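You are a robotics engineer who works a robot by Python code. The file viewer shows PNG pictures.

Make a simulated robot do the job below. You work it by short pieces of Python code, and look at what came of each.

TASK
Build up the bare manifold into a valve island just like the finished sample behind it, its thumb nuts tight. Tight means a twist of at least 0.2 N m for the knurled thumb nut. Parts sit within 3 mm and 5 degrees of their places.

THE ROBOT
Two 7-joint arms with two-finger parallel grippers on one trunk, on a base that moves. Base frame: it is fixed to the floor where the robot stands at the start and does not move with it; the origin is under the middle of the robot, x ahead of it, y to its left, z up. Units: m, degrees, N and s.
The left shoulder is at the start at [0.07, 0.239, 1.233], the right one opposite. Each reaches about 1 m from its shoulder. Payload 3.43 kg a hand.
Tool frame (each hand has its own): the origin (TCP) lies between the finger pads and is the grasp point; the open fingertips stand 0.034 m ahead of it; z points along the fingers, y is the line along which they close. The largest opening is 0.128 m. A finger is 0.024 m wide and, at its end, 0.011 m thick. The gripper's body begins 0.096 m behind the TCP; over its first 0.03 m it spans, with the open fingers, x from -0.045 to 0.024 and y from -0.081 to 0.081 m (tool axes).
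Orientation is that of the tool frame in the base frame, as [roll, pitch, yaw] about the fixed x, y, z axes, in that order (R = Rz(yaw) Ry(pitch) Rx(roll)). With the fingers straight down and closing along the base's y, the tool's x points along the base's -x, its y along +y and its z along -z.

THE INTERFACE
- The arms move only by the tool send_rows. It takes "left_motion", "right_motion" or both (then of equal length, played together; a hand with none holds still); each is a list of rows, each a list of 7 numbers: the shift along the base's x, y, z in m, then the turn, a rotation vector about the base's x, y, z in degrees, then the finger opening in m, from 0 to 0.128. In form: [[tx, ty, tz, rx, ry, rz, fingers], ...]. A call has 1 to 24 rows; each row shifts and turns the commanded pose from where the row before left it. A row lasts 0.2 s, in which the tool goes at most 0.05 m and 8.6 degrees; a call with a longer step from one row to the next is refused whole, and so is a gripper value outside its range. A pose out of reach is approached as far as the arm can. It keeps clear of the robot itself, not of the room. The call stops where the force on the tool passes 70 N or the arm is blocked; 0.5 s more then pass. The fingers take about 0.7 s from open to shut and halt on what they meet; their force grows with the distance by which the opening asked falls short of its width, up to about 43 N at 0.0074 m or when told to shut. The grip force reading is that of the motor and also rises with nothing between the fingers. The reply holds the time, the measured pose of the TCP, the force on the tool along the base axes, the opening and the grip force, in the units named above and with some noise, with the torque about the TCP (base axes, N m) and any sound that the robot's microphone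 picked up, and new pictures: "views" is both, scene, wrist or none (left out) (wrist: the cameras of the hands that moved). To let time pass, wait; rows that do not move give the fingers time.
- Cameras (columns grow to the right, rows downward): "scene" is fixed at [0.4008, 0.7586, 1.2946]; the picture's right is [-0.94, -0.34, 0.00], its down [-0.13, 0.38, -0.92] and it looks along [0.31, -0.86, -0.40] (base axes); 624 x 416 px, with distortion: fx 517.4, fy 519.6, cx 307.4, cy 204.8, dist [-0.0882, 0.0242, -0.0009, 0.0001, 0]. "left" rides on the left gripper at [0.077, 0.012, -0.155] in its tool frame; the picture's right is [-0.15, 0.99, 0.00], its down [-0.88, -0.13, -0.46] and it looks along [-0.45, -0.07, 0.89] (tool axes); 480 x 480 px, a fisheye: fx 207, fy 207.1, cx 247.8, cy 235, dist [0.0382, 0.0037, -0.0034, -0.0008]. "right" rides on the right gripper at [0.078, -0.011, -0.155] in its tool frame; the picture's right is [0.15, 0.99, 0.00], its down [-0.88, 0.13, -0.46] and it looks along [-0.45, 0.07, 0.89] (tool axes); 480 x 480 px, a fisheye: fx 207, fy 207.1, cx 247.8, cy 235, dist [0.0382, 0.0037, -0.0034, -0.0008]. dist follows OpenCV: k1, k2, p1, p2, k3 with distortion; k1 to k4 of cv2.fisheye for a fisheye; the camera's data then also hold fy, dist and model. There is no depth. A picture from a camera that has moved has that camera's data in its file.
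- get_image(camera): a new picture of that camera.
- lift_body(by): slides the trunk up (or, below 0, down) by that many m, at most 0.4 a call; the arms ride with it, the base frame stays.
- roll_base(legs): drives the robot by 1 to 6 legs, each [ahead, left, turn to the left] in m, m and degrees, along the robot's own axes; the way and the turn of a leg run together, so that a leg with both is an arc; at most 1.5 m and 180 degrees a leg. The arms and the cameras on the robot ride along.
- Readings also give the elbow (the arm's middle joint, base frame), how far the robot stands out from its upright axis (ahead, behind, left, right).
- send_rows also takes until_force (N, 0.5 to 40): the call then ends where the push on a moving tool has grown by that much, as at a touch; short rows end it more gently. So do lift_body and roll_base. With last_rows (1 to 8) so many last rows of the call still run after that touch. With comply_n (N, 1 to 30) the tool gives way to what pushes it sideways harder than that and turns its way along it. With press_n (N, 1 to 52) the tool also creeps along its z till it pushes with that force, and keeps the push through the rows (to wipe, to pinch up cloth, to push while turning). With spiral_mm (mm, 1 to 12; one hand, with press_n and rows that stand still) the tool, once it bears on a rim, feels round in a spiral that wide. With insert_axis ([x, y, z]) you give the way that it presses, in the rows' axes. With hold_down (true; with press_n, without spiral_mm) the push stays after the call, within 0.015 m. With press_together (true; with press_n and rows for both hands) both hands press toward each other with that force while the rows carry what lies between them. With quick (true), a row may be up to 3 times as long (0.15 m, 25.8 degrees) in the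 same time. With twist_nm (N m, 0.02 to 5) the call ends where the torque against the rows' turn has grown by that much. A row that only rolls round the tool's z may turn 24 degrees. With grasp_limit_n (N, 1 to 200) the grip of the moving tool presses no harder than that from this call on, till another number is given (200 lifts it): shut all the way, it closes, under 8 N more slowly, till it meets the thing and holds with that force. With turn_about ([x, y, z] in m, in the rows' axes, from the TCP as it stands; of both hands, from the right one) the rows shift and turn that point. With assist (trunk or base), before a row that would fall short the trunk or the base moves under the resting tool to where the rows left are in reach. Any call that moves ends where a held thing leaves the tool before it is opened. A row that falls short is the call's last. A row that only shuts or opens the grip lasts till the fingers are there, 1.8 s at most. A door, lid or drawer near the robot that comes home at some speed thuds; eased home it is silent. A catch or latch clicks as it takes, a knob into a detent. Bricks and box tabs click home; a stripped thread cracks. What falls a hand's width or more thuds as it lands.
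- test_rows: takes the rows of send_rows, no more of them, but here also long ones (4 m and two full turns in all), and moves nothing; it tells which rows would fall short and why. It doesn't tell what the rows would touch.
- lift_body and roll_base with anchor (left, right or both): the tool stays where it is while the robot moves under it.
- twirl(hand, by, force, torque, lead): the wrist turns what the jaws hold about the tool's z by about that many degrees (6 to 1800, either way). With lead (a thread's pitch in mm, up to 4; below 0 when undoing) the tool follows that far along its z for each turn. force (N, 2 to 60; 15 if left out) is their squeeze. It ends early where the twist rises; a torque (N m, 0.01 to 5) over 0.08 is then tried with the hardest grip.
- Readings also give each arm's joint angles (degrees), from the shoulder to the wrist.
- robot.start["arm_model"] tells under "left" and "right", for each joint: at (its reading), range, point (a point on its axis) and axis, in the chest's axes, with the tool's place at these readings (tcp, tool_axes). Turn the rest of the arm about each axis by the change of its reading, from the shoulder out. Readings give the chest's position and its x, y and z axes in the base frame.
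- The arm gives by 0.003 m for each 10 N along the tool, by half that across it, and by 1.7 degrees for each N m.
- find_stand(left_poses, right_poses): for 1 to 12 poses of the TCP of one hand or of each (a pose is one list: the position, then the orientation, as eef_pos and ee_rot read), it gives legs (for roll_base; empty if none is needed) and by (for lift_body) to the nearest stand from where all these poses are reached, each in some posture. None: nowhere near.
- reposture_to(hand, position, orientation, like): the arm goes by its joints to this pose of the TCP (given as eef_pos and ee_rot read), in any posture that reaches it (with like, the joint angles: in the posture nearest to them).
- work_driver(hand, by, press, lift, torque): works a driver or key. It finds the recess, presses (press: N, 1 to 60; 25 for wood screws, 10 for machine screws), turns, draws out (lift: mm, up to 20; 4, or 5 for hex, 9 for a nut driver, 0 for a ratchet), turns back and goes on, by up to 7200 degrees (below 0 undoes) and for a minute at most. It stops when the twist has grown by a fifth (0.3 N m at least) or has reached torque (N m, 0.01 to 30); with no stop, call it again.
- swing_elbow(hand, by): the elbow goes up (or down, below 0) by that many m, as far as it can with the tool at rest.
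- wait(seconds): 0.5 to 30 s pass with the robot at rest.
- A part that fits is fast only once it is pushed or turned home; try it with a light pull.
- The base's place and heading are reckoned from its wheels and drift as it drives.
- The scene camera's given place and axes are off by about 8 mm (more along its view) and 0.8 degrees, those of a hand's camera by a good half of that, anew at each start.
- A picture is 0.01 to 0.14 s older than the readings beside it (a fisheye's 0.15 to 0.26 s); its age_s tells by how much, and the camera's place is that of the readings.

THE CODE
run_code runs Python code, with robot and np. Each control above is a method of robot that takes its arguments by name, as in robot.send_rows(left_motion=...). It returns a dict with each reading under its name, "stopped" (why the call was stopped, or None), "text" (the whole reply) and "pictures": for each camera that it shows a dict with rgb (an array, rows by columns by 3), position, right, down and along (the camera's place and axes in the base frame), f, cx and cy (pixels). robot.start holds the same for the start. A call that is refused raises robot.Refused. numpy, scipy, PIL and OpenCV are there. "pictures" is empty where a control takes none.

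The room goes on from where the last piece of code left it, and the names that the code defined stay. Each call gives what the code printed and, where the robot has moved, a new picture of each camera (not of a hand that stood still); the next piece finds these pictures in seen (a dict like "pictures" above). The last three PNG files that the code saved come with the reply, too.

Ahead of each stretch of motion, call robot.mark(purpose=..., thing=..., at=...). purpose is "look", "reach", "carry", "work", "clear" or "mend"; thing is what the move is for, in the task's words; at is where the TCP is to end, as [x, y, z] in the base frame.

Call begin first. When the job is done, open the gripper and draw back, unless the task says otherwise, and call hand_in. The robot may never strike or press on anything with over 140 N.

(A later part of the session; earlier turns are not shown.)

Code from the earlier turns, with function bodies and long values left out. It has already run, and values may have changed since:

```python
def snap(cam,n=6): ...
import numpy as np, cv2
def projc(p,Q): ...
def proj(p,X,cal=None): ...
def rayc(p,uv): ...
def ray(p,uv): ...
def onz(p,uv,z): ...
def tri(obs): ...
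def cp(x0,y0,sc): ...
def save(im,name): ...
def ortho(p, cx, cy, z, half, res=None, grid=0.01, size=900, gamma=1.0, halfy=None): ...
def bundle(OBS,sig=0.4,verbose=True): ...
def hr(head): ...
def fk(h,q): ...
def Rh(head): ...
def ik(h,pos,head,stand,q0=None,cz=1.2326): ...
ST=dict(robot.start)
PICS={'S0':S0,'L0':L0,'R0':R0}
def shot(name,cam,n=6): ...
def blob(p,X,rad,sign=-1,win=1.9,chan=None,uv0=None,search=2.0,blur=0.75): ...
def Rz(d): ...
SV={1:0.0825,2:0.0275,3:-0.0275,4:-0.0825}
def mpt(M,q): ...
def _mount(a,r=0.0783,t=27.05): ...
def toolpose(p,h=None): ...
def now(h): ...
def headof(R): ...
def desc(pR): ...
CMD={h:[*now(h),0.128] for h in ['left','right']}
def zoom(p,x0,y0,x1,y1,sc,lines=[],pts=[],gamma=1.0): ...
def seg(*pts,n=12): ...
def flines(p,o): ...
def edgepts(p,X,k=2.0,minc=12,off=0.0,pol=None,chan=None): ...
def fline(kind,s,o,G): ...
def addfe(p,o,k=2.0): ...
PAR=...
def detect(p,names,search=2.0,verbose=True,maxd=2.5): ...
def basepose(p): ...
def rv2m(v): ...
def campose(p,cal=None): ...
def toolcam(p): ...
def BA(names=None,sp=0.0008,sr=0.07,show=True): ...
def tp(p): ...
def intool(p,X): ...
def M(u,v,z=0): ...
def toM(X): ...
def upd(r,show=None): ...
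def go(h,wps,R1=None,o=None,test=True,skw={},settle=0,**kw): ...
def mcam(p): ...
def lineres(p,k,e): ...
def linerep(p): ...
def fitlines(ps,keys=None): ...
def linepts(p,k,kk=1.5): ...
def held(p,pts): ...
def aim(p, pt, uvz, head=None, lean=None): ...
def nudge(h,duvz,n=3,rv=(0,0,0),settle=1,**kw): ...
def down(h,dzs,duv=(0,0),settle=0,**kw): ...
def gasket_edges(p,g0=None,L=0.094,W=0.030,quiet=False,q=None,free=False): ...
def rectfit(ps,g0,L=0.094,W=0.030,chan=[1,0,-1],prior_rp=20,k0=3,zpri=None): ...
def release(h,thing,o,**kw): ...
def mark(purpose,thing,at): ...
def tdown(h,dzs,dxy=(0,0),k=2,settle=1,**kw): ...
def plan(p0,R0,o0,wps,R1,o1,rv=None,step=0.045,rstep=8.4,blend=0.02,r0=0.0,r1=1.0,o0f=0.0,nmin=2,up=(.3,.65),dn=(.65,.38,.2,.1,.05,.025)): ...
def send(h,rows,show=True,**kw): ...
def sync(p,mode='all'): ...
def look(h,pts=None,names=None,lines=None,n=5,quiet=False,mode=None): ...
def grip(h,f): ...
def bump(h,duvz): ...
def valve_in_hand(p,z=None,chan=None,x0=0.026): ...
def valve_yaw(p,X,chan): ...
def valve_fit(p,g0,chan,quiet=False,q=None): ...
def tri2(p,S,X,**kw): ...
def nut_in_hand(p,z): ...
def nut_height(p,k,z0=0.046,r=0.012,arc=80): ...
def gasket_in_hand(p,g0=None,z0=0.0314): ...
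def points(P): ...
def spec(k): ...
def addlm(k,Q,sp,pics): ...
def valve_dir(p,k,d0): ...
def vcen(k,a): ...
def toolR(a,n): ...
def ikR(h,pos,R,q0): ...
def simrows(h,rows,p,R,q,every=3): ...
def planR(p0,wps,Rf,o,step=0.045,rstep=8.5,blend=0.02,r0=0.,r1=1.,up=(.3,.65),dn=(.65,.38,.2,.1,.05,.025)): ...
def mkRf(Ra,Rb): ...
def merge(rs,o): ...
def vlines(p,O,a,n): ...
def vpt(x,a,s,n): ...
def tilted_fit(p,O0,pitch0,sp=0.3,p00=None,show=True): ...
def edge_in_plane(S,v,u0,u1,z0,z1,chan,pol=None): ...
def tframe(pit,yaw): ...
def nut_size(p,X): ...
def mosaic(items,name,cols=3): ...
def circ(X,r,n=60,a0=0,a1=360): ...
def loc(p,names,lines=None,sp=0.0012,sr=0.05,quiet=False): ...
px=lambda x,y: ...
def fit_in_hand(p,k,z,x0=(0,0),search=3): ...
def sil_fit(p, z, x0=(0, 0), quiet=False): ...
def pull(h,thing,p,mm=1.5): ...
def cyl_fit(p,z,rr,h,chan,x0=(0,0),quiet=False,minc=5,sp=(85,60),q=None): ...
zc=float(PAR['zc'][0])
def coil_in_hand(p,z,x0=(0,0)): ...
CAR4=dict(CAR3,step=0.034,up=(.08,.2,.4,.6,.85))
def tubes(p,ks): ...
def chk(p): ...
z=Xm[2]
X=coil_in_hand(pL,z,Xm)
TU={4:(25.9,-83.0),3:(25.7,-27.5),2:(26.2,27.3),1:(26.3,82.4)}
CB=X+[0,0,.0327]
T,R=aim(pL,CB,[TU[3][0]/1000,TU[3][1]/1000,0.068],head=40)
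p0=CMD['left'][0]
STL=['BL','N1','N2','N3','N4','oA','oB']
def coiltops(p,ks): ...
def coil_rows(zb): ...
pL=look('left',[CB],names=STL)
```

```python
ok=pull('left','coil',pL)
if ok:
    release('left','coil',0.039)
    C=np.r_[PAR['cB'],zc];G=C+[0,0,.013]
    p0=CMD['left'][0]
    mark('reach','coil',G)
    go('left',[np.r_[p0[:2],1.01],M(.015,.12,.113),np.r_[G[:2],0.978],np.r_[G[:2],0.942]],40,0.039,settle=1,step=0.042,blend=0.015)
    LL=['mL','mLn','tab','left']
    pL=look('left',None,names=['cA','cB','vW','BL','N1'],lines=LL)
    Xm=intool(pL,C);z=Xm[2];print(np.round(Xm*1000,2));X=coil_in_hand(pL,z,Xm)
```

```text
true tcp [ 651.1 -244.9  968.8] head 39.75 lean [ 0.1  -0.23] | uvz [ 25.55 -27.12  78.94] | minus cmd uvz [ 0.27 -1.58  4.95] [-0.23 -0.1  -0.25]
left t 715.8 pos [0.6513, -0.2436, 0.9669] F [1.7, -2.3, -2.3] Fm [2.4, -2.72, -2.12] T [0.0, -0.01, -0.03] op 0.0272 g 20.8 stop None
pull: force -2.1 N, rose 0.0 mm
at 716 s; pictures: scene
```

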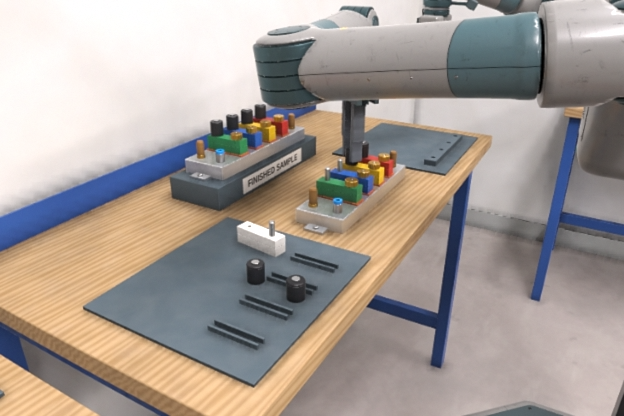

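```python
z0=ST['left_eef_pos'][2];c0=CMD['left'][0].copy()
r=down('left',[-0.8],until_force=9,settle=3);CMD['left'][0]=c0
ok=r['left_mean force'][2]<-3 and r['left_eef_pos'][2]-z0<.0007
if ok:
    release('left','coil',0.039)
    C=np.r_[PAR['cB'],zc];G=C+[0,0,.013]
    p0=CMD['left'][0]
    mark('reach','coil',G)
    go('left',[np.r_[p0[:2],1.01],M(.015,.12,.113),np.r_[G[:2],0.978],np.r_[G[:2],0.942]],40,0.039,settle=1,step=0.042,blend=0.015)
    LL=['mL','mLn','tab','left']
    pL=look('left',None,names=['cA','cB','vW','BL','N1'],lines=LL)
    Xm=intool(pL,C);z=Xm[2];print(np.round(Xm*1000,2));X=coil_in_hand(pL,z,Xm)
```

```text
left t 716.8 pos [0.6514, -0.2436, 0.9669] F [0.0, -3.4, -4.1] Fm [0.06, -3.08, -4.58] T [0.04, -0.05, 0.04] op 0.0272 g 21.6 stop None
left t 718.2 pos [0.6515, -0.2425, 0.969] F [0.9, -0.2, 0.9] Fm [0.48, -0.71, -0.32] T [0.0, 0.02, 0.01] op 0.0391 g 0.0 stop None
left t 722.0 pos [0.6922, 0.1597, 0.9452] F [-0.7, -0.1, -1.2] Fm None T [0.01, 0.0, -0.01] op 0.0391 g 0.1 stop None
L158 ['cA', 'cB', 'vW'] rms 0.05 {'mL': 0.91, 'mLn': -0.09, 'tab': 0.0, 'left': -0.3} fix [0.1 0.3 0.4] [ 0.01 -0.03  0.  ] sd [0.19 0.2  0.14]
true tcp [692.3 160.3 945.8] head 40.26 lean [-0.01 -0.06] | uvz [ -7.44 378.79  55.95] | minus cmd uvz [-1.31  2.44  3.82] [-0.06  0.01  0.26]
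[ 1.02 -2.53 46.97]
coil in hand [ 0.99 -2.49 46.97] rad 6.05 amp 92 err 3.2
at 722 s; pictures: scene, left
```

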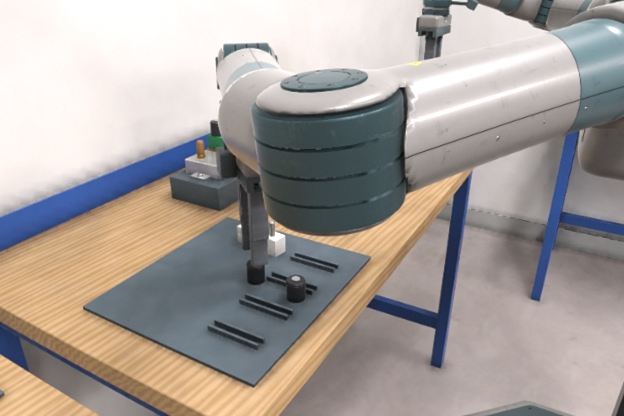

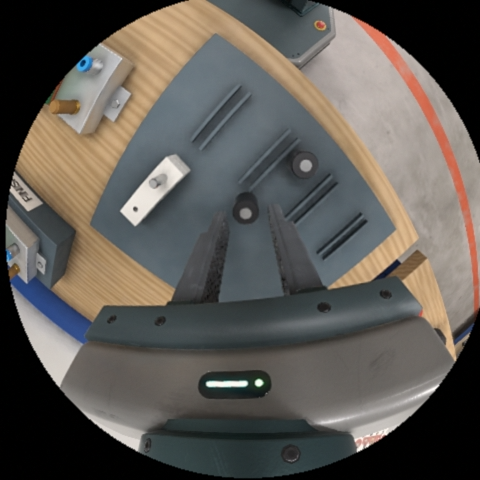

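```python
r=tdown('left',[4,5,5,5,5,5,3,1],(0.0006,-0.0017),settle=1,until_force=4)
pL=look('left',None,names=['cA','cB','vW','BL','N1'],lines=LL);Xm=intool(pL,C);z=Xm[2];X=coil_in_hand(pL,z,Xm)
assert not r['stopped'] and abs(X[1])<.0015
r=grip('left',20)
pL=look('left',None,names=['cA','vW','BL','N1'],lines=LL);Xm=intool(pL,C);print(np.round(Xm*1000,2));z=Xm[2];X=coil_in_hand(pL,z,Xm);print(ST['left_elbow'])
print('white valve tube uv',toM(np.array([.705,.066,.9215])))
```

```text
left t 724.1 pos [0.6934, 0.1574, 0.9123] F [0.3, 0.9, -0.3] Fm None T [-0.01, 0.03, 0.01] op 0.0391 g 0.1 stop None
L159 ['cA', 'cB', 'vW'] rms 0.11 {'mL': 1.08, 'mLn': -0.2, 'tab': -0.08, 'left': -0.28} fix [ 0.6  0.1 -0.1] [-0.01 -0.06  0.01] sd [0.16 0.17 0.14]
true tcp [693.  158.5 911.8] head 40.19 lean [-0.04 -0.04] | uvz [ -6.46 377.21  21.89] | minus cmd uvz [-1.25  2.4   2.77] [-0.04  0.04  0.19]
coil in hand [ 0.36 -0.85 12.92] rad 6.00 amp 95 err 4.1
left t 725.2 pos [0.6938, 0.1572, 0.9118] F [0.3, -0.1, 0.4] Fm [-0.16, 0.24, 0.28] T [0.02, 0.01, -0.02] op 0.0269 g 16.7 stop None
L160 ['cA', 'vW'] rms 0.10 {'mLn': -0.18, 'tab': -0.05, 'left': -0.25} fix [-0.7 -0.  -0.9] [-0.   -0.02 -0.01] sd [0.18 0.19 0.14]
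true tcp [693.4 158.1 911.2] head 40.22 lean [-0.2   0.08] | uvz [ -5.92 376.84  21.29] | minus cmd uvz [-0.71  2.04  2.16] [0.08 0.2  0.22]
[ 0.5  -0.19 12.31]
coil in hand [ 0.47 -0.03 12.31] rad 6.02 amp 92 err 4.6
[0.4954, 0.4338, 1.1728]
white valve tube uv [0.0222 0.2884 0.0316]
at 725 s; pictures: scene, left
```

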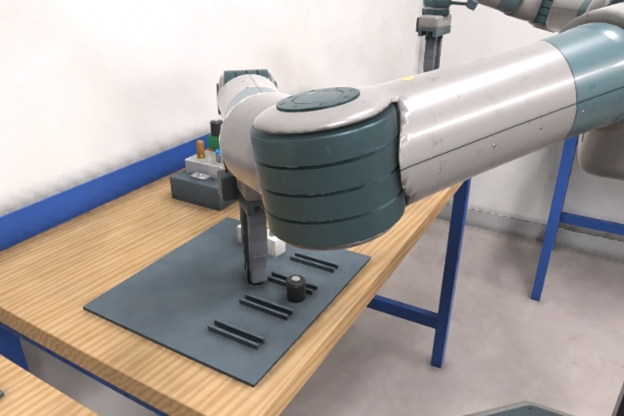

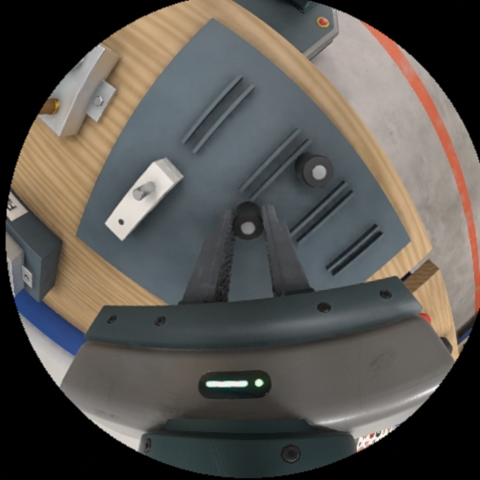

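```python
CB=X+[0,0,.0327]
sync(pL,'all')
T,R=aim(pL,CB,[TU[2][0]/1000,TU[2][1]/1000+.0008,0.068],head=40)
p0=CMD['left'][0]
mark('carry','coil',M(0.026,SV[2],0.0785))
r=go('left',[p0+[0,0,.045],M(-.006,.335,.096),M(.018,.13,.121),np.r_[T[:2],T[2]+.008],T],R,settle=1,blend=0.02,**CAR4)
pL=look('left',[CB],names=STL);X2=coil_in_hand(pL,z,X);chk(pL);coiltops(pL,[4,3])
```

```text
true tcp [693.4 158.1 911.2] head 40.22 lean [-0.2   0.08] | uvz [ -5.92 376.84  21.29] | minus cmd uvz [-0.71  2.04  2.16] [0.08 0.2  0.22]
left t 729.3 pos [0.6619, -0.1901, 1.0029] F [-0.6, 0.0, -0.9] Fm None T [0.01, -0.01, 0.0] op 0.0269 g 16.5 stop None
L161 ['N1', 'N2', 'N3', 'N4'] rms 0.12 {'far': 0.03, 'near': -0.03, 'left': 0.22, 'right': -0.08, 'mL': 0.16, 'mR': 0.03, 'mLn': 0.0, 'tab': -0.01} fix [-0.2 -0.6  0.9] [ 0.03 -0.02 -0.08] sd [0.2  0.19 0.16]
held [[25.34, 27.45, 69.93]]
true tcp [ 661.1 -190.9 1004.8] head 39.87 lean [0.01 0.01] | uvz [ 25.61  27.82 114.94] | minus cmd uvz [-0.86 -0.66  1.93] [ 0.01 -0.01 -0.13]
coil in hand [ 0.43 -0.06 12.31] rad 6.02 amp 96 err 4.6
   N1 [-0.03  0.37] amp 88 err 7.2 rad 1.69
   N2 [-0.02  0.09] amp 107 err 4.5 rad 1.73
   N3 [ 0.01 -0.05] amp 138 err 7.4 rad 1.81
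   N4 [ 0.16 -0.09] amp 153 err 12.2 rad 1.75
   RD [-0.35  0.94] amp 112 err 11.2 rad 7.86
   BL [ 0.06 -0.49] amp 91 err 9.3 rad 2.78
 coil 4 [ 26.04 -82.64  66.  ] 105 2.9
 coil 3 [ 25.69 -27.21  66.  ] 103 3.1
at 729 s; pictures: scene, left
```

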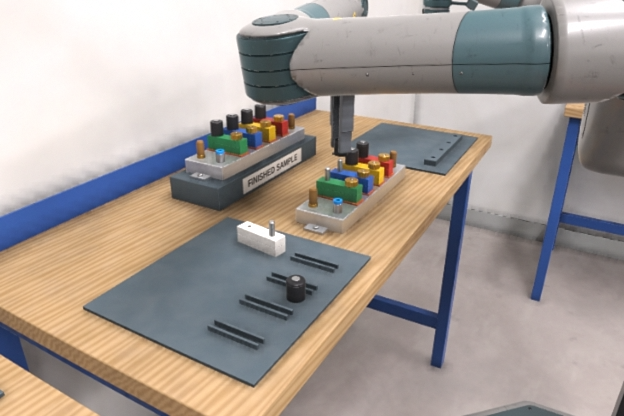

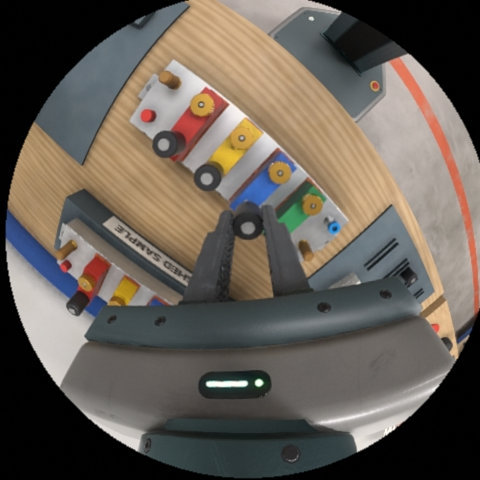

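```python
down('left',[2,2.5,1.7,0.8],duv=(0.0006,0.0),until_force=4,settle=1)
pL=look('left',[CB],names=STL)
```

```text
left t 730.5 pos [0.6631, -0.1916, 0.9963] F [0.2, 0.9, -0.6] Fm None T [-0.02, -0.01, -0.01] op 0.0269 g 16.2 stop None
L162 ['N1', 'N2', 'N3', 'N4'] rms 0.15 {'far': -0.13, 'near': -0.05, 'right': -0.17, 'mL': 0.07, 'mR': -0.05, 'mLn': -0.06, 'tab': -0.01} fix [ 1.1 -0.7  2.8] [-0.05 -0.04 -0.05] sd [0.2  0.19 0.16]
held [[26.94, 25.81, 62.58]]
true tcp [ 662.3 -192.8  997.5] head 39.83 lean [0.06 0.02] | uvz [ 27.17  26.17 107.59] | minus cmd uvz [ 0.1  -2.31  1.58] [ 0.02 -0.06 -0.17]
at 731 s; pictures: scene, left
```

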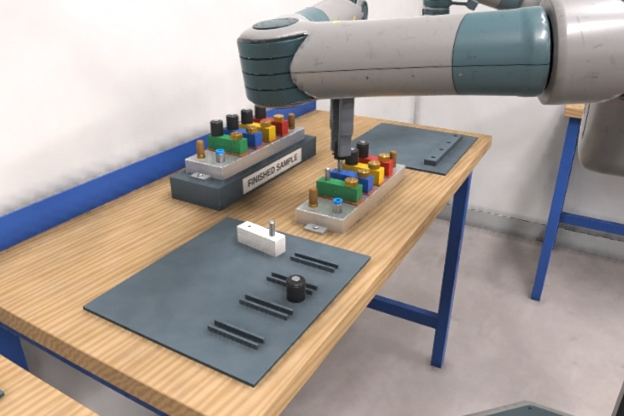

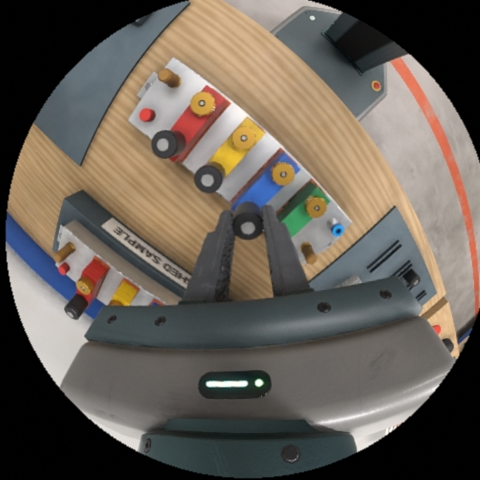

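```python
rows=coil_rows(62.0);rows=[.2,.4]+rows
r=down('left',rows[:24],duv=(-0.0006,0.0013),until_force=7)
pL=look('left',[CB],names=STL);X2=coil_in_hand(pL,z,X)
```

```text
left t 734.9 pos [0.6631, -0.1913, 0.9679] F [-2.5, -3.6, -0.4] Fm None T [0.0, 0.07, 0.01] op 0.0269 g 16.3 stop stopped in row 19 (left hand): the force on the tool changed by as much as was asked; the commanded pose now lies on the row's line, as far along as the tool got
  extra {'heard': 'snap'}
L163 ['N1', 'N2', 'N3', 'N4'] rms 0.15 {'far': -0.14, 'near': 0.0, 'left': -0.23, 'right': -0.16, 'mL': 0.07, 'mR': -0.06, 'mLn': -0.08, 'tab': -0.02} fix [ 0.2 -0.7 -0.7] [-0.09 -0.03 -0.07] sd [0.17 0.16 0.13]
held [[26.39, 26.88, 33.46]]
true tcp [ 662.1 -191.6  968.3] head 39.78 lean [-0.1  -0.05] | uvz [26.74 27.31 78.47] | minus cmd uvz [ 0.26 -2.47  3.16] [-0.05  0.1  -0.22]
coil in hand [ 0.46 -0.04 12.31] rad 6.03 amp 95 err 4.6
at 735 s; pictures: scene, left
```

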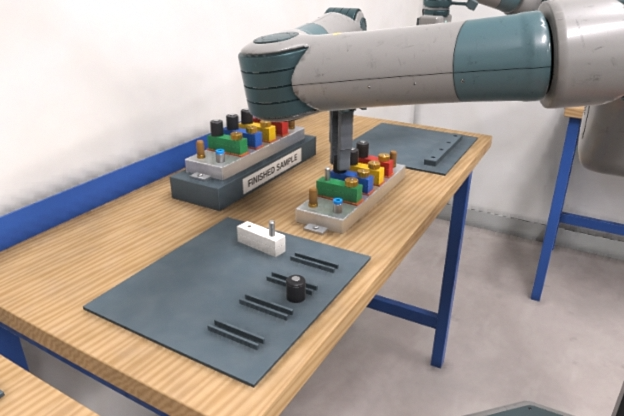

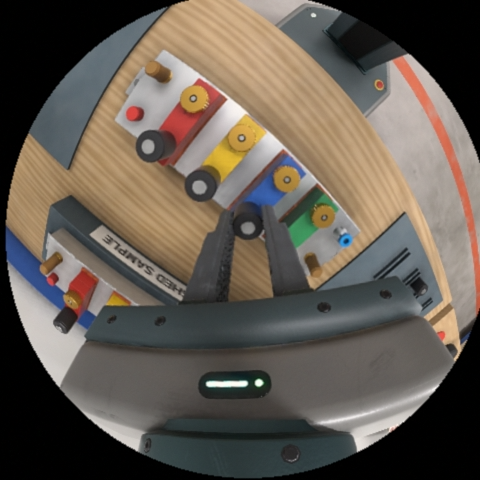

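```python
a=ortho(PICS['L159'],0.635,0.18,0.872,0.06,size=600,grid=0.02);b=ortho(PICS['L139'],0.635,0.18,0.872,0.06,size=600,grid=0.02)
save(np.hstack([a,b]),'a.png')
```

```text
at 735 s; pictures: a.png
```

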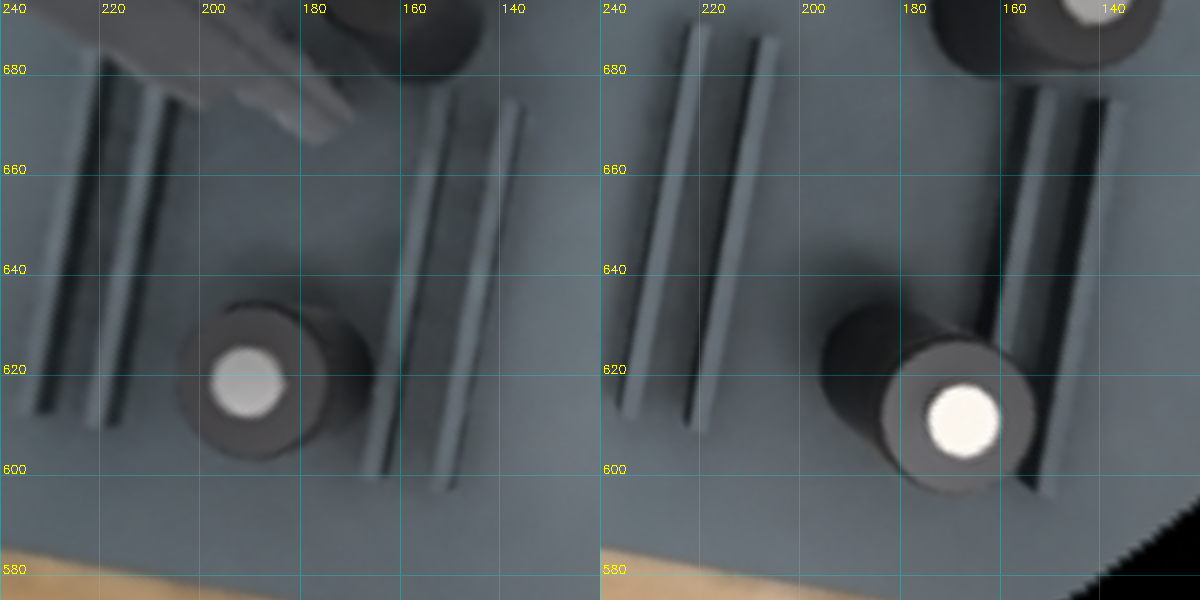

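```python
ok=pull('left','coil',pL,mm=1.8)
if ok:
    release('left','coil',0.039)
    C=np.r_[PAR['cA'],zc];G=C+[0,0,.014]
    p0=CMD['left'][0]
    mark('reach','coil',G)
    G2=G+[0,-.001,0]
    go('left',[np.r_[p0[:2],1.01],M(-.005,.13,.112),np.r_[G2[:2],0.972],np.r_[G2[:2],0.941]],40,0.039,settle=1,step=0.042,blend=0.015)
    LL=['mLn','tab','left']
    pL=look('left',None,names=['cA','vW','BL','N1'],lines=LL)
    Xm=intool(pL,C);z=Xm[2];print(np.round(Xm*1000,2));X=coil_in_hand(pL,z,Xm);print(ST['left_elbow'])
```

```text
true tcp [ 662.1 -191.6  968.3] head 39.78 lean [-0.1  -0.05] | uvz [26.74 27.31 78.47] | minus cmd uvz [ 0.26 -2.47  3.16] [-0.05  0.1  -0.22]
left t 736.0 pos [0.6631, -0.1913, 0.9679] F [-1.6, -1.3, -4.9] Fm [-2.31, -1.61, -4.42] T [-0.02, 0.04, -0.01] op 0.0269 g 16.4 stop None
pull: force -4.4 N, rose 0.0 mm
left t 738.4 pos [0.6616, -0.1912, 0.9675] F [-0.3, -0.1, 0.8] Fm [-0.38, 0.14, 0.16] T [0.02, 0.0, 0.01] op 0.0389 g 0.0 stop None
left t 742.5 pos [0.6224, 0.184, 0.9432] F [0.3, 0.7, 0.2] Fm None T [-0.03, 0.02, 0.0] op 0.0389 g 0.0 stop None
L164 ['cA', 'vW'] rms 0.11 {'mLn': 0.08, 'tab': -0.34, 'left': -0.09} fix [-0.5 -0.5  0.7] [-0.    0.   -0.06] sd [0.19 0.22 0.24]
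true tcp [621.4 183.3 944. ] head 40.27 lean [0.07 0.06] | uvz [-81.32 388.58  54.17] | minus cmd uvz [1.22 4.24 3.04] [ 0.06 -0.07  0.27]
[ 3.48 -0.98 45.18]
coil in hand [ 3.57 -1.03 45.18] rad 6.11 amp 92 err 3.4
[0.4419, 0.4736, 1.195]
at 743 s; pictures: scene, left
```

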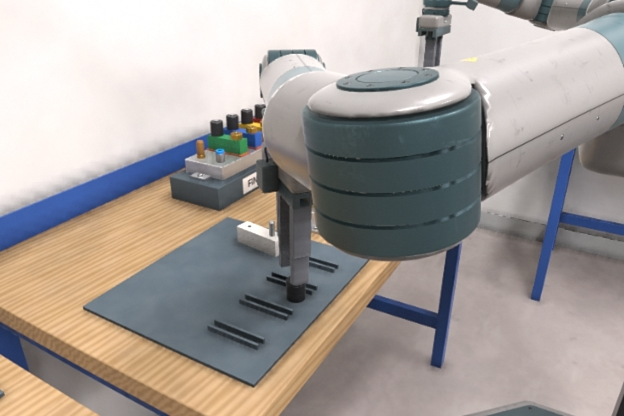

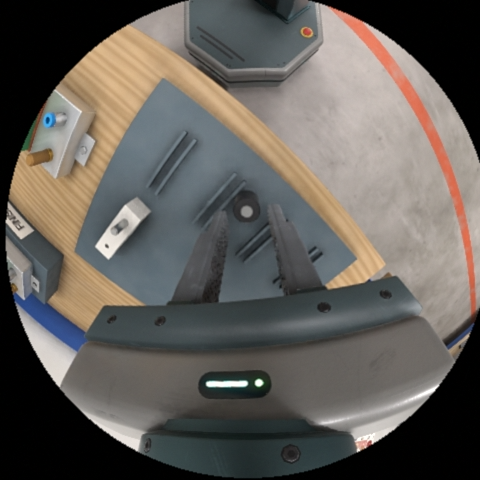

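```python
r=tdown('left',[4,4.5,5,5,5,4,2,1],(0.0024,-0.0008),settle=1,until_force=4)
pL=look('left',None,names=['cA','vW','BL','N1'],lines=LL);Xm=intool(pL,C);z=Xm[2];X=coil_in_hand(pL,z,Xm)
assert not r['stopped'] and abs(X[1])<.0015
r=grip('left',20)
pL=look('left',None,names=['vW','BL','N1'],lines=LL);Xm=intool(pL,C);print(np.round(Xm*1000,2));z=Xm[2];X=coil_in_hand(pL,z,Xm)
```

```text
left t 744.6 pos [0.6167, 0.1796, 0.9132] F [0.6, -0.6, -0.4] Fm None T [0.04, -0.02, 0.01] op 0.0389 g 0.1 stop None
L165 ['cA', 'vW'] rms 0.16 {'mLn': -0.05, 'tab': -0.3, 'left': -0.25} fix [-0.1  0.5  0.8] [-0.04 -0.04  0.05] sd [0.17 0.22 0.21]
true tcp [617.9 179.1 913.8] head 40.25 lean [0.05 0.06] | uvz [-84.04 383.77  23.92] | minus cmd uvz [-0.58  1.79  3.29] [ 0.06 -0.05  0.25]
coil in hand [-2.05 -0.34 14.94] rad 6.01 amp 97 err 4.1
left t 746.0 pos [0.6177, 0.1774, 0.9124] F [0.1, -0.5, -0.1] Fm [-0.18, -0.08, 0.24] T [-0.02, -0.03, -0.02] op 0.0271 g 20.9 stop None
L166 ['vW'] rms 0.05 {'mLn': 0.0, 'tab': -0.14, 'left': -0.58} fix [ 0.9 -0.3 -0.3] [-0.02  0.    0.01] sd [0.2  0.26 0.24]
true tcp [617.8 178.4 912.9] head 40.23 lean [0.25 0.26] | uvz [-83.96 383.14  22.99] | minus cmd uvz [-0.5   1.17  2.36] [ 0.26 -0.25  0.23]
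[-2.38  0.42 14.02]
coil in hand [-2.36 -0.03 14.02] rad 6.00 amp 96 err 4.5
at 746 s; pictures: scene, left
```

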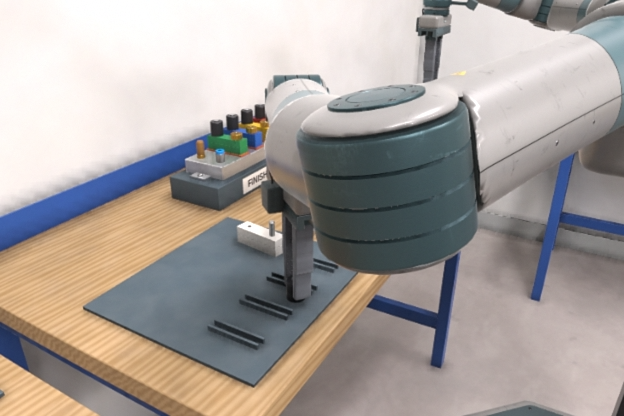

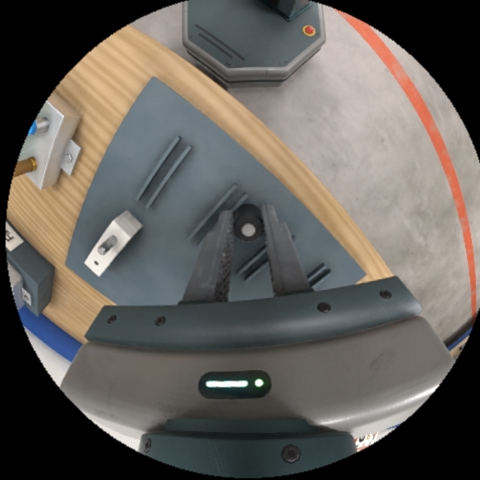

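```python
CB=X+[0,0,.0327]
sync(pL,'all')
T,R=aim(pL,CB,[TU[1][0]/1000,TU[1][1]/1000+.0012,0.067],head=40)
p0=CMD['left'][0]
mark('carry','coil',T-[0,0,.034])
r=go('left',[p0+[0,0,.028],M(-.048,.28,.074),M(.008,.135,.121),np.r_[T[:2],T[2]+.008],T],R,settle=1,blend=0.015,**CAR4)
pL=look('left',[CB],names=STL+['vW']);X2=coil_in_hand(pL,z,X);chk(pL);coiltops(pL,[4,3,2])
```

```text
true tcp [617.8 178.4 912.9] head 40.23 lean [0.25 0.26] | uvz [-83.96 383.14  22.99] | minus cmd uvz [-0.5   1.17  2.36] [ 0.26 -0.25  0.23]
left t 748.2 pos [0.6433, 0.0337, 0.9765] F [-1.1, -1.2, 0.0] Fm None T [0.01, -0.02, -0.01] op 0.0046 g 0.0 stop stopped in row 9 (left hand): the held thing left the tool; the commanded pose is now the measured one
L167 ['BL', 'N1', 'N2'] rms 0.24 {'far': -0.55, 'near': 0.21, 'left': -0.05, 'mL': 0.08, 'mLn': -0.03, 'tab': -0.21} fix [ 0.4  0.7 -1.5] [ 0.02 -0.05 -0.09] sd [0.22 0.24 0.22]
held [[-31.09, 246.6, 40.47]]
true tcp [643.3  33.1 977.1] head 40.35 lean [-0.14 -0.1 ] | uvz [-32.51 244.88  87.21] | minus cmd uvz [-6.76 22.49 -5.47] [-0.21  0.25  0.25]
coil in hand [-16.46  -1.6   14.02] rad 4.87 amp 91 err 30.6
   N1 [0.23 0.01] amp 148 err 9.9 rad 1.86
   N2 [ 0.08 -0.04] amp 146 err 10.8 rad 1.77
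   BL [-0.48  0.47] amp 112 err 6.9 rad 3.23
 coil 4 [ 19.68 -76.72  66.  ] 0 0.3
 coil 3 [ 26.84 -30.43  66.  ] -474 1.7
 coil 2 [26.21 27.9  66.  ] 116 8.5
at 748 s; pictures: scene, left
```

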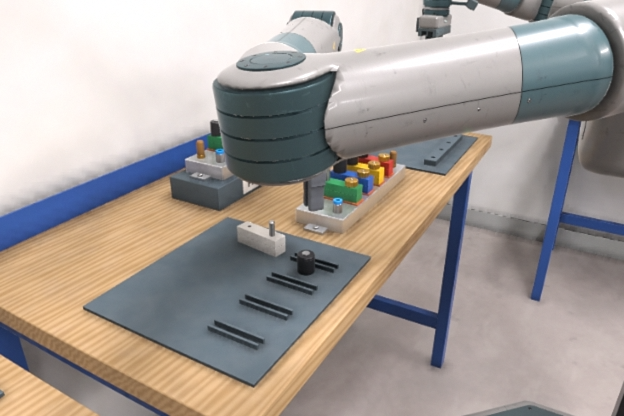

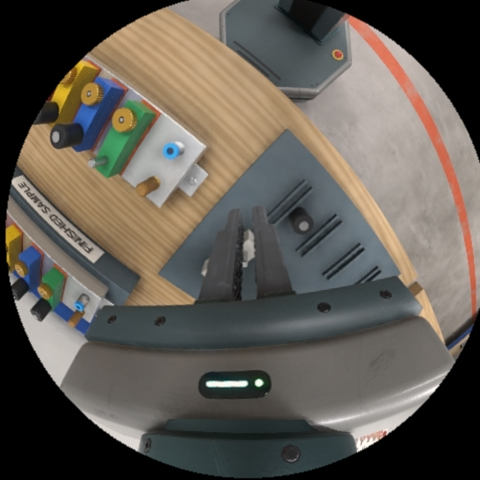

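```python
print(ST['text'][-300:])
pL=look('left',None,names=STL,mode='all');S=shot('S31','scene')
C=onz(pL,np.array([304.,226.]),zc);b=blob(pL,C,search=3,**spec('cA'));C=onz(pL,b['uv'],zc);print(C,np.round(toM(C)*1000,2),b)
Y=tri2(pL,S,C,**spec('cA'));print(Y)
a=zoom(pL,265,180,345,260,8,lines=[proj(pL,circ(C-[0,0,.002],.0138)),proj(pL,circ(C-[0,0,.0327],.0138))],gamma=.6)
b=zoom(S,270,225,350,305,8,lines=[proj(S,circ(C-[0,0,.002],.0138)),proj(S,circ(C-[0,0,.0327],.0138))],gamma=.6)
save(np.hstack([a,b]),'a.png')
save(np.hstack([zoom(S,280,240,330,290,14,gamma=.6),zoom(PICS['S30'],270,263,320,313,14,gamma=.6)]),'b.png')
```

```text
[0.105, -0.1142, -10.6]
stands out: [0.569, 0.299, 0.628, 0.701]
chest position: [0.1119, -0.1162, 1.2328]
chest axes: [[0.9825, -0.1863, -0.0035], [0.1863, 0.9825, 0.0005], [0.0033, -0.0011, 1.0]]
stopped in row 9 (left hand): the held thing left the tool; the commanded pose is now the measured one
L168 ['BL', 'N1', 'N2'] rms 0.24 {'far': -0.54, 'near': 0.22, 'left': -0.05, 'mL': 0.07, 'mLn': -0.03, 'tab': -0.2} fix [ 0.4  0.7 -1.5] [ 0.02 -0.05 -0.09] sd [0.22 0.24 0.22]
true tcp [643.3  33.1 977.1] head 40.35 lean [-0.14 -0.1 ] | uvz [-32.51 244.88  87.21] | minus cmd uvz [-6.76 22.49 -5.47] [-0.21  0.25  0.25]
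[0.6299 0.1062 0.8989] [-59.   314.28   8.98] {'uv': array([303.4034, 225.6321]), 'amp': np.float64(78.74204340154596), 'err': np.float64(2.4873235013441657), 'rad': np.float64(0.006101802544668572)}
tri uvz [-58.77 314.46   8.82] in tool [-37.56  64.3   78.29] res [-0.07  0.16  0.21  0.08] amp 79 109
[0.6301 0.1063 0.8987]
at 748 s; pictures: a.png, b.png
```

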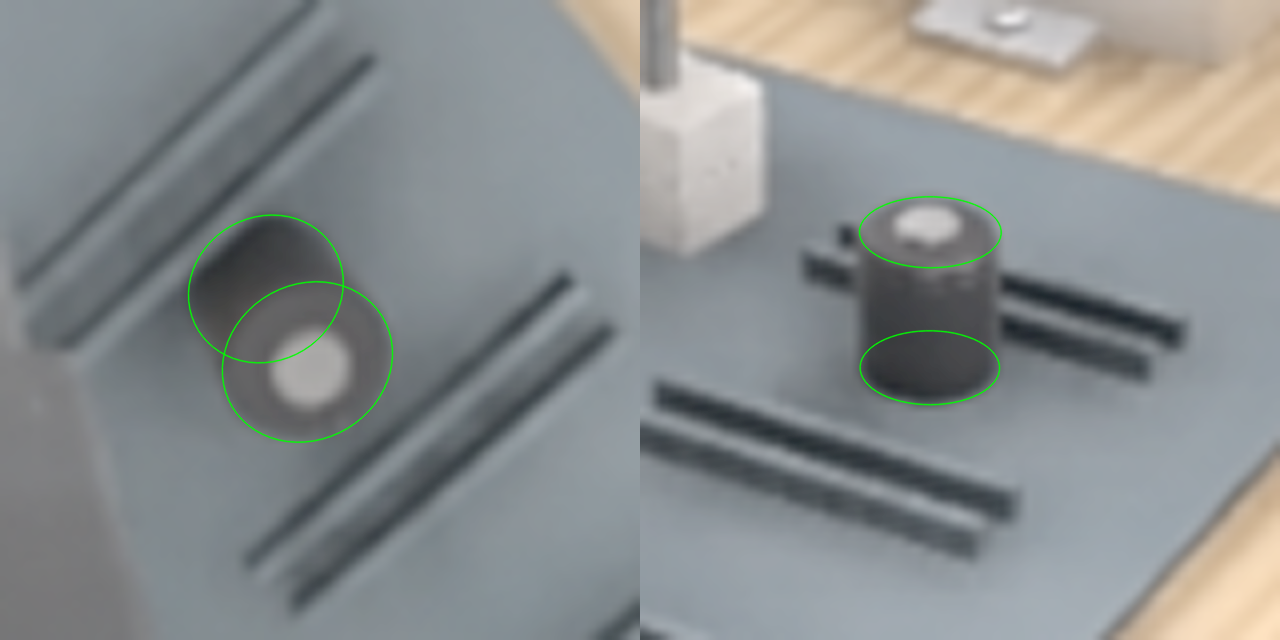

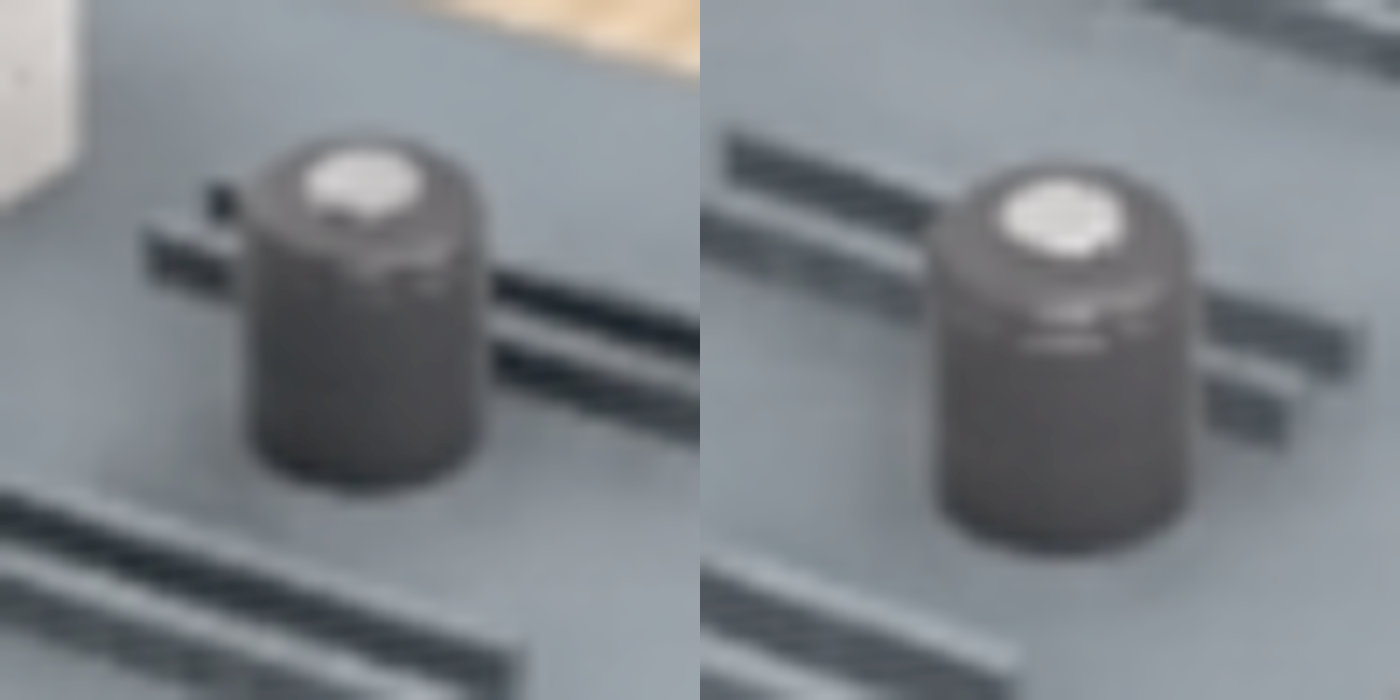

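```python
C=np.array([0.6300,0.1063,zc]);PAR['cA']=C[:2].copy();G=C+[0,0,.013]
CMD['left'][2]=ST['left_opening']
mark('mend','coil',G)
go('left',[np.r_[G[:2],0.958],np.r_[G[:2],0.942]],40,0.039,settle=1,step=0.028,blend=0.015)
pL=look('left',None,names=['cA','vW','BL','N1'],lines=LL)
Xm=intool(pL,C);z=Xm[2];print(np.round(Xm*1000,2));X=coil_in_hand(pL,z,Xm)
```

```text
left t 750.6 pos [0.6303, 0.1075, 0.9415] F [-0.3, 0.5, 1.0] Fm None T [0.01, -0.01, -0.02] op 0.039 g 0.1 stop None
L169 ['cA', 'vW', 'BL'] rms 0.11 {'mLn': 0.13, 'tab': -0.08, 'left': -0.05} fix [ 0.2 -0.8  0.1] [-0.02  0.02  0.05] sd [0.19 0.21 0.17]
true tcp [629.7 107.1 942.5] head 39.89 lean [0.18 0.01] | uvz [-59.35 315.17  52.64] | minus cmd uvz [-0.44  0.75  0.52] [ 0.01 -0.18 -0.11]
[ 0.41 -0.74 43.67]
coil in hand [ 0.4  -0.66 43.67] rad 5.98 amp 93 err 2.9
at 751 s; pictures: scene, left
```

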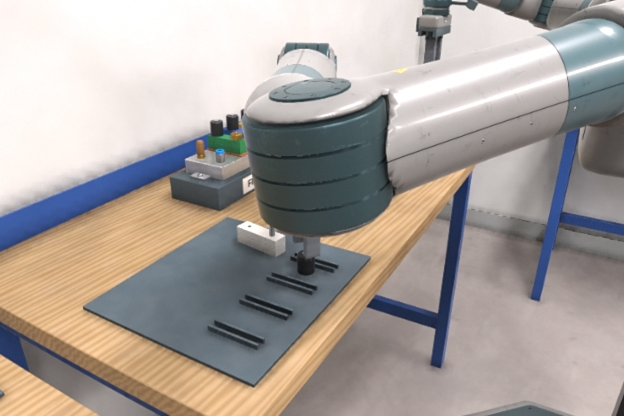

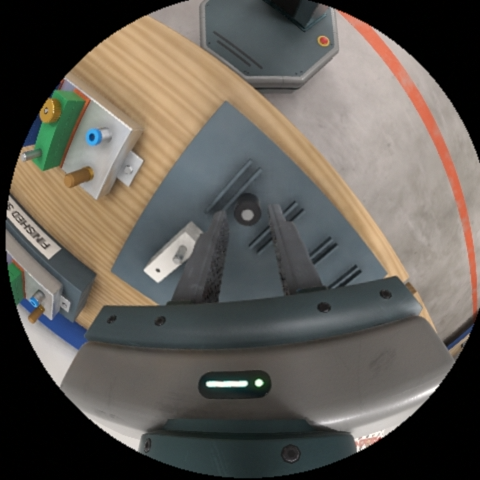

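```python
r=tdown('left',[4,5,5,5,5,4,2,1],(0.0001,-0.0003),settle=1,until_force=4)
pL=look('left',None,names=['cA','vW','BL','N1'],lines=LL);Xm=intool(pL,C);z=Xm[2];X=coil_in_hand(pL,z,Xm)
assert not r['stopped'] and abs(X[1])<.0015
r=grip('left',20)
pL=look('left',None,names=['vW','BL','N1'],lines=LL);Xm=intool(pL,C);print(np.round(Xm*1000,2));z=Xm[2];X=coil_in_hand(pL,z,Xm)
```

```text
left t 752.6 pos [0.6305, 0.1072, 0.9108] F [-0.2, 0.0, 0.7] Fm None T [0.01, -0.03, 0.01] op 0.039 g 0.1 stop None
L170 ['cA', 'vW', 'BL'] rms 0.13 {'mLn': 0.09, 'tab': -0.33, 'left': 0.06} fix [-1.3 -1.6  0.8] [-0.03  0.01  0.05] sd [0.16 0.19 0.15]
true tcp [630.5 106.2 912. ] head 39.97 lean [0.06 0.13] | uvz [-58.4  314.43  22.11] | minus cmd uvz [0.34 0.28 0.98] [ 0.13 -0.06 -0.03]
coil in hand [ 0.32  0.34 13.13] rad 6.04 amp 96 err 4.3
left t 754.1 pos [0.6304, 0.1068, 0.9108] F [0.6, 0.0, -0.2] Fm [0.04, 0.16, 0.06] T [-0.02, 0.01, 0.0] op 0.0272 g 20.3 stop None
L171 ['vW', 'BL'] rms 0.07 {'mLn': 0.07, 'tab': -0.28, 'left': 0.11} fix [-0.6  0.1 -0.1] [-0.01  0.    0.01] sd [0.19 0.23 0.17]
true tcp [630.5 105.8 911.4] head 40.05 lean [-0.19  0.28] | uvz [-58.27 314.02  21.5 ] | minus cmd uvz [ 0.46 -0.13  0.38] [0.28 0.19 0.05]
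[ 0.1   0.67 12.53]
coil in hand [ 0.66  0.13 12.53] rad 6.10 amp 93 err 5.1
at 754 s; pictures: scene, left
```

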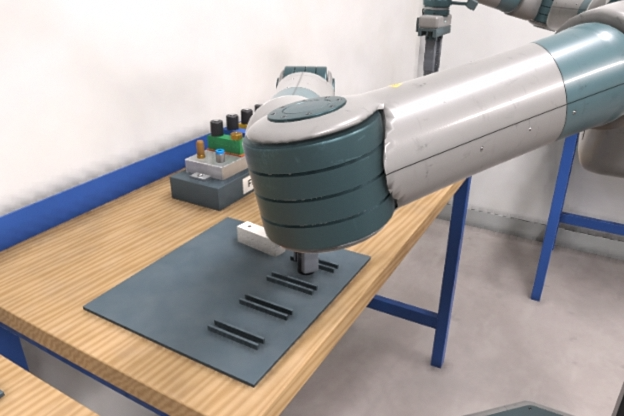

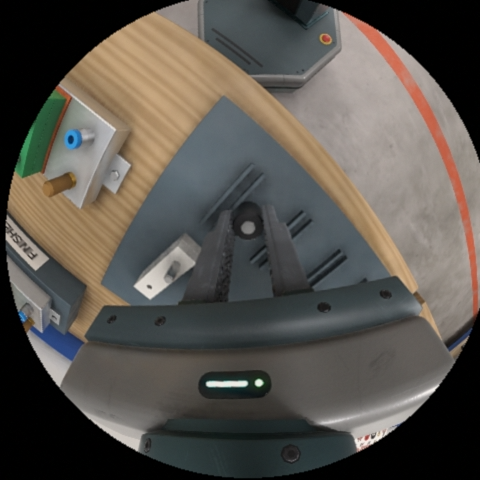

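```python
CB=X+[0,0,.0327]
sync(pL,'all')
T,R=aim(pL,CB,[TU[1][0]/1000,TU[1][1]/1000+.0005,0.067],head=40)
p0=CMD['left'][0]
mark('carry','coil',T-[0,0,.034])
r=go('left',[p0+[0,0,.026],M(-.045,.245,.068),M(.008,.135,.121),np.r_[T[:2],T[2]+.008],T],R,settle=1,blend=0.015,**dict(CAR4,step=0.028))
pL=look('left',[CB],names=STL+['vW']);X2=coil_in_hand(pL,z,X);chk(pL);coiltops(pL,[4,3,2])
```

```text
true tcp [630.5 105.8 911.4] head 40.05 lean [-0.19  0.28] | uvz [-58.27 314.02  21.5 ] | minus cmd uvz [ 0.46 -0.13  0.38] [0.28 0.19 0.05]
left t 755.8 pos [0.6304, 0.073, 0.9483] F [-0.4, 0.0, 0.1] Fm None T [0.04, -0.02, 0.01] op 0.0062 g 0.0 stop stopped in row 6 (left hand): the held thing left the tool; the commanded pose is now the measured one
L172 ['vW', 'BL', 'N1'] rms 0.35 {'far': -0.33, 'near': 0.22, 'left': -0.03, 'mL': -0.0, 'mLn': 0.04, 'tab': -0.08} fix [-1.2 -0.8  0. ] [ 0.01 -0.02 -0.04] sd [0.2  0.22 0.18]
held [[-53.11, 281.18, 13.36]]
true tcp [630.2  73.  948.5] head 40.04 lean [ 0.12 -0.09] | uvz [-52.7  281.66  58.59] | minus cmd uvz [-5.23 23.72 -5.59] [-0.29 -0.26  0.01]
coil in hand [-11.25  33.22  12.53] rad 8.92 amp -15 err 15.6
   N1 [ 0.19 -0.3 ] amp 149 err 9.2 rad 1.73
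   BL [-0.72  0.7 ] amp 84 err 7.0 rad 3.37
 coil 2 [20.24 24.07 66.  ] 0 0.2
at 756 s; pictures: scene, left
```

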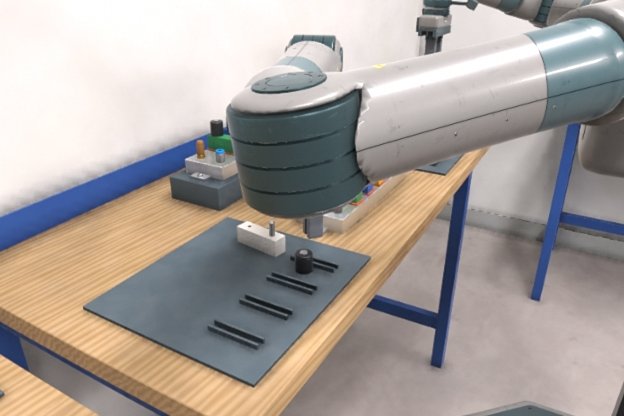

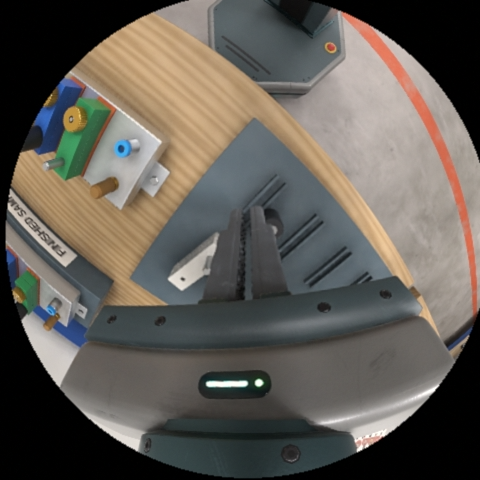

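```python
print(ST['text'][-200:])
pL=look('left',None,names=STL+['vW'],mode='all');S=shot('S32','scene')
b0=blob(PICS['S31'],C,search=3,**spec('cA'));b=blob(S,C,search=4,**spec('cA'));print(b0,b)
C2=C+onz(S,b['uv'],zc)-onz(PICS['S31'],b0['uv'],zc);print(C2,np.round(toM(C2)*1000,2))
a=zoom(pL,235,180,315,260,8,lines=[proj(pL,circ(C2-[0,0,.002],.0138)),proj(pL,circ(C2-[0,0,.0327],.0138))],gamma=.6)
b=zoom(S,270,225,350,305,8,lines=[proj(S,circ(C2-[0,0,.002],.0138)),proj(S,circ(C2-[0,0,.0327],.0138))],gamma=.6)
save(np.hstack([a,b]),'a.png')
rows=plan(p0,R,0.0,[p0+[0,0,.026],M(-.045,.245,.068),M(.008,.135,.121),np.r_[T[:2],T[2]+.008],T],R,0.0,blend=0.015,**dict(CAR4,step=0.028))
print(np.round(toM(p0+np.cumsum(np.array(rows)[:,:3],0))*1000,1)[:7])
save(np.hstack([zoom(PICS[n],215,190,285,260,7,gamma=.6) for n in ['L160','L166','L171']]),'b.png')
```

```text
.2329]
chest axes: [[0.9825, -0.1863, -0.0033], [0.1863, 0.9825, 0.0002], [0.0032, -0.0008, 1.0]]
stopped in row 6 (left hand): the held thing left the tool; the commanded pose is now the measured one
L173 ['vW', 'BL', 'N1'] rms 0.35 {'far': -0.3, 'near': 0.21, 'left': -0.03, 'mL': 0.0, 'mLn': 0.04, 'tab': -0.07} fix [-1.2 -0.7  0. ] [ 0.01 -0.02 -0.03] sd [0.2  0.22 0.18]
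true tcp [630.1  73.  948.5] head 40.04 lean [ 0.12 -0.1 ] | uvz [-52.74 281.74  58.62] | minus cmd uvz [-5.28 23.8  -5.56] [-0.3  -0.26  0.01]
{'uv': array([305.3984, 252.3711]), 'amp': np.float64(108.64202230180713), 'err': np.float64(7.526173006014267), 'rad': np.float64(0.006128030982789084)} {'uv': array([303.1176, 251.6556]), 'amp': np.float64(95.05638921691212), 'err': np.float64(10.083821258239729), 'rad': np.float64(0.0062547116913936295)}
[0.6341 0.1054 0.8989] [-54.71 314.27   8.98]
[[-58.3 314.   23.6]
 [-58.3 314.   28.9]
 [-58.2 313.5  39.3]
 [-56.3 303.7  50.3]
 [-52.2 282.7  56.8]
 [-47.5 257.9  64.2]
 [-39.9 234.5  73.1]]
at 756 s; pictures: a.png, b.png
```

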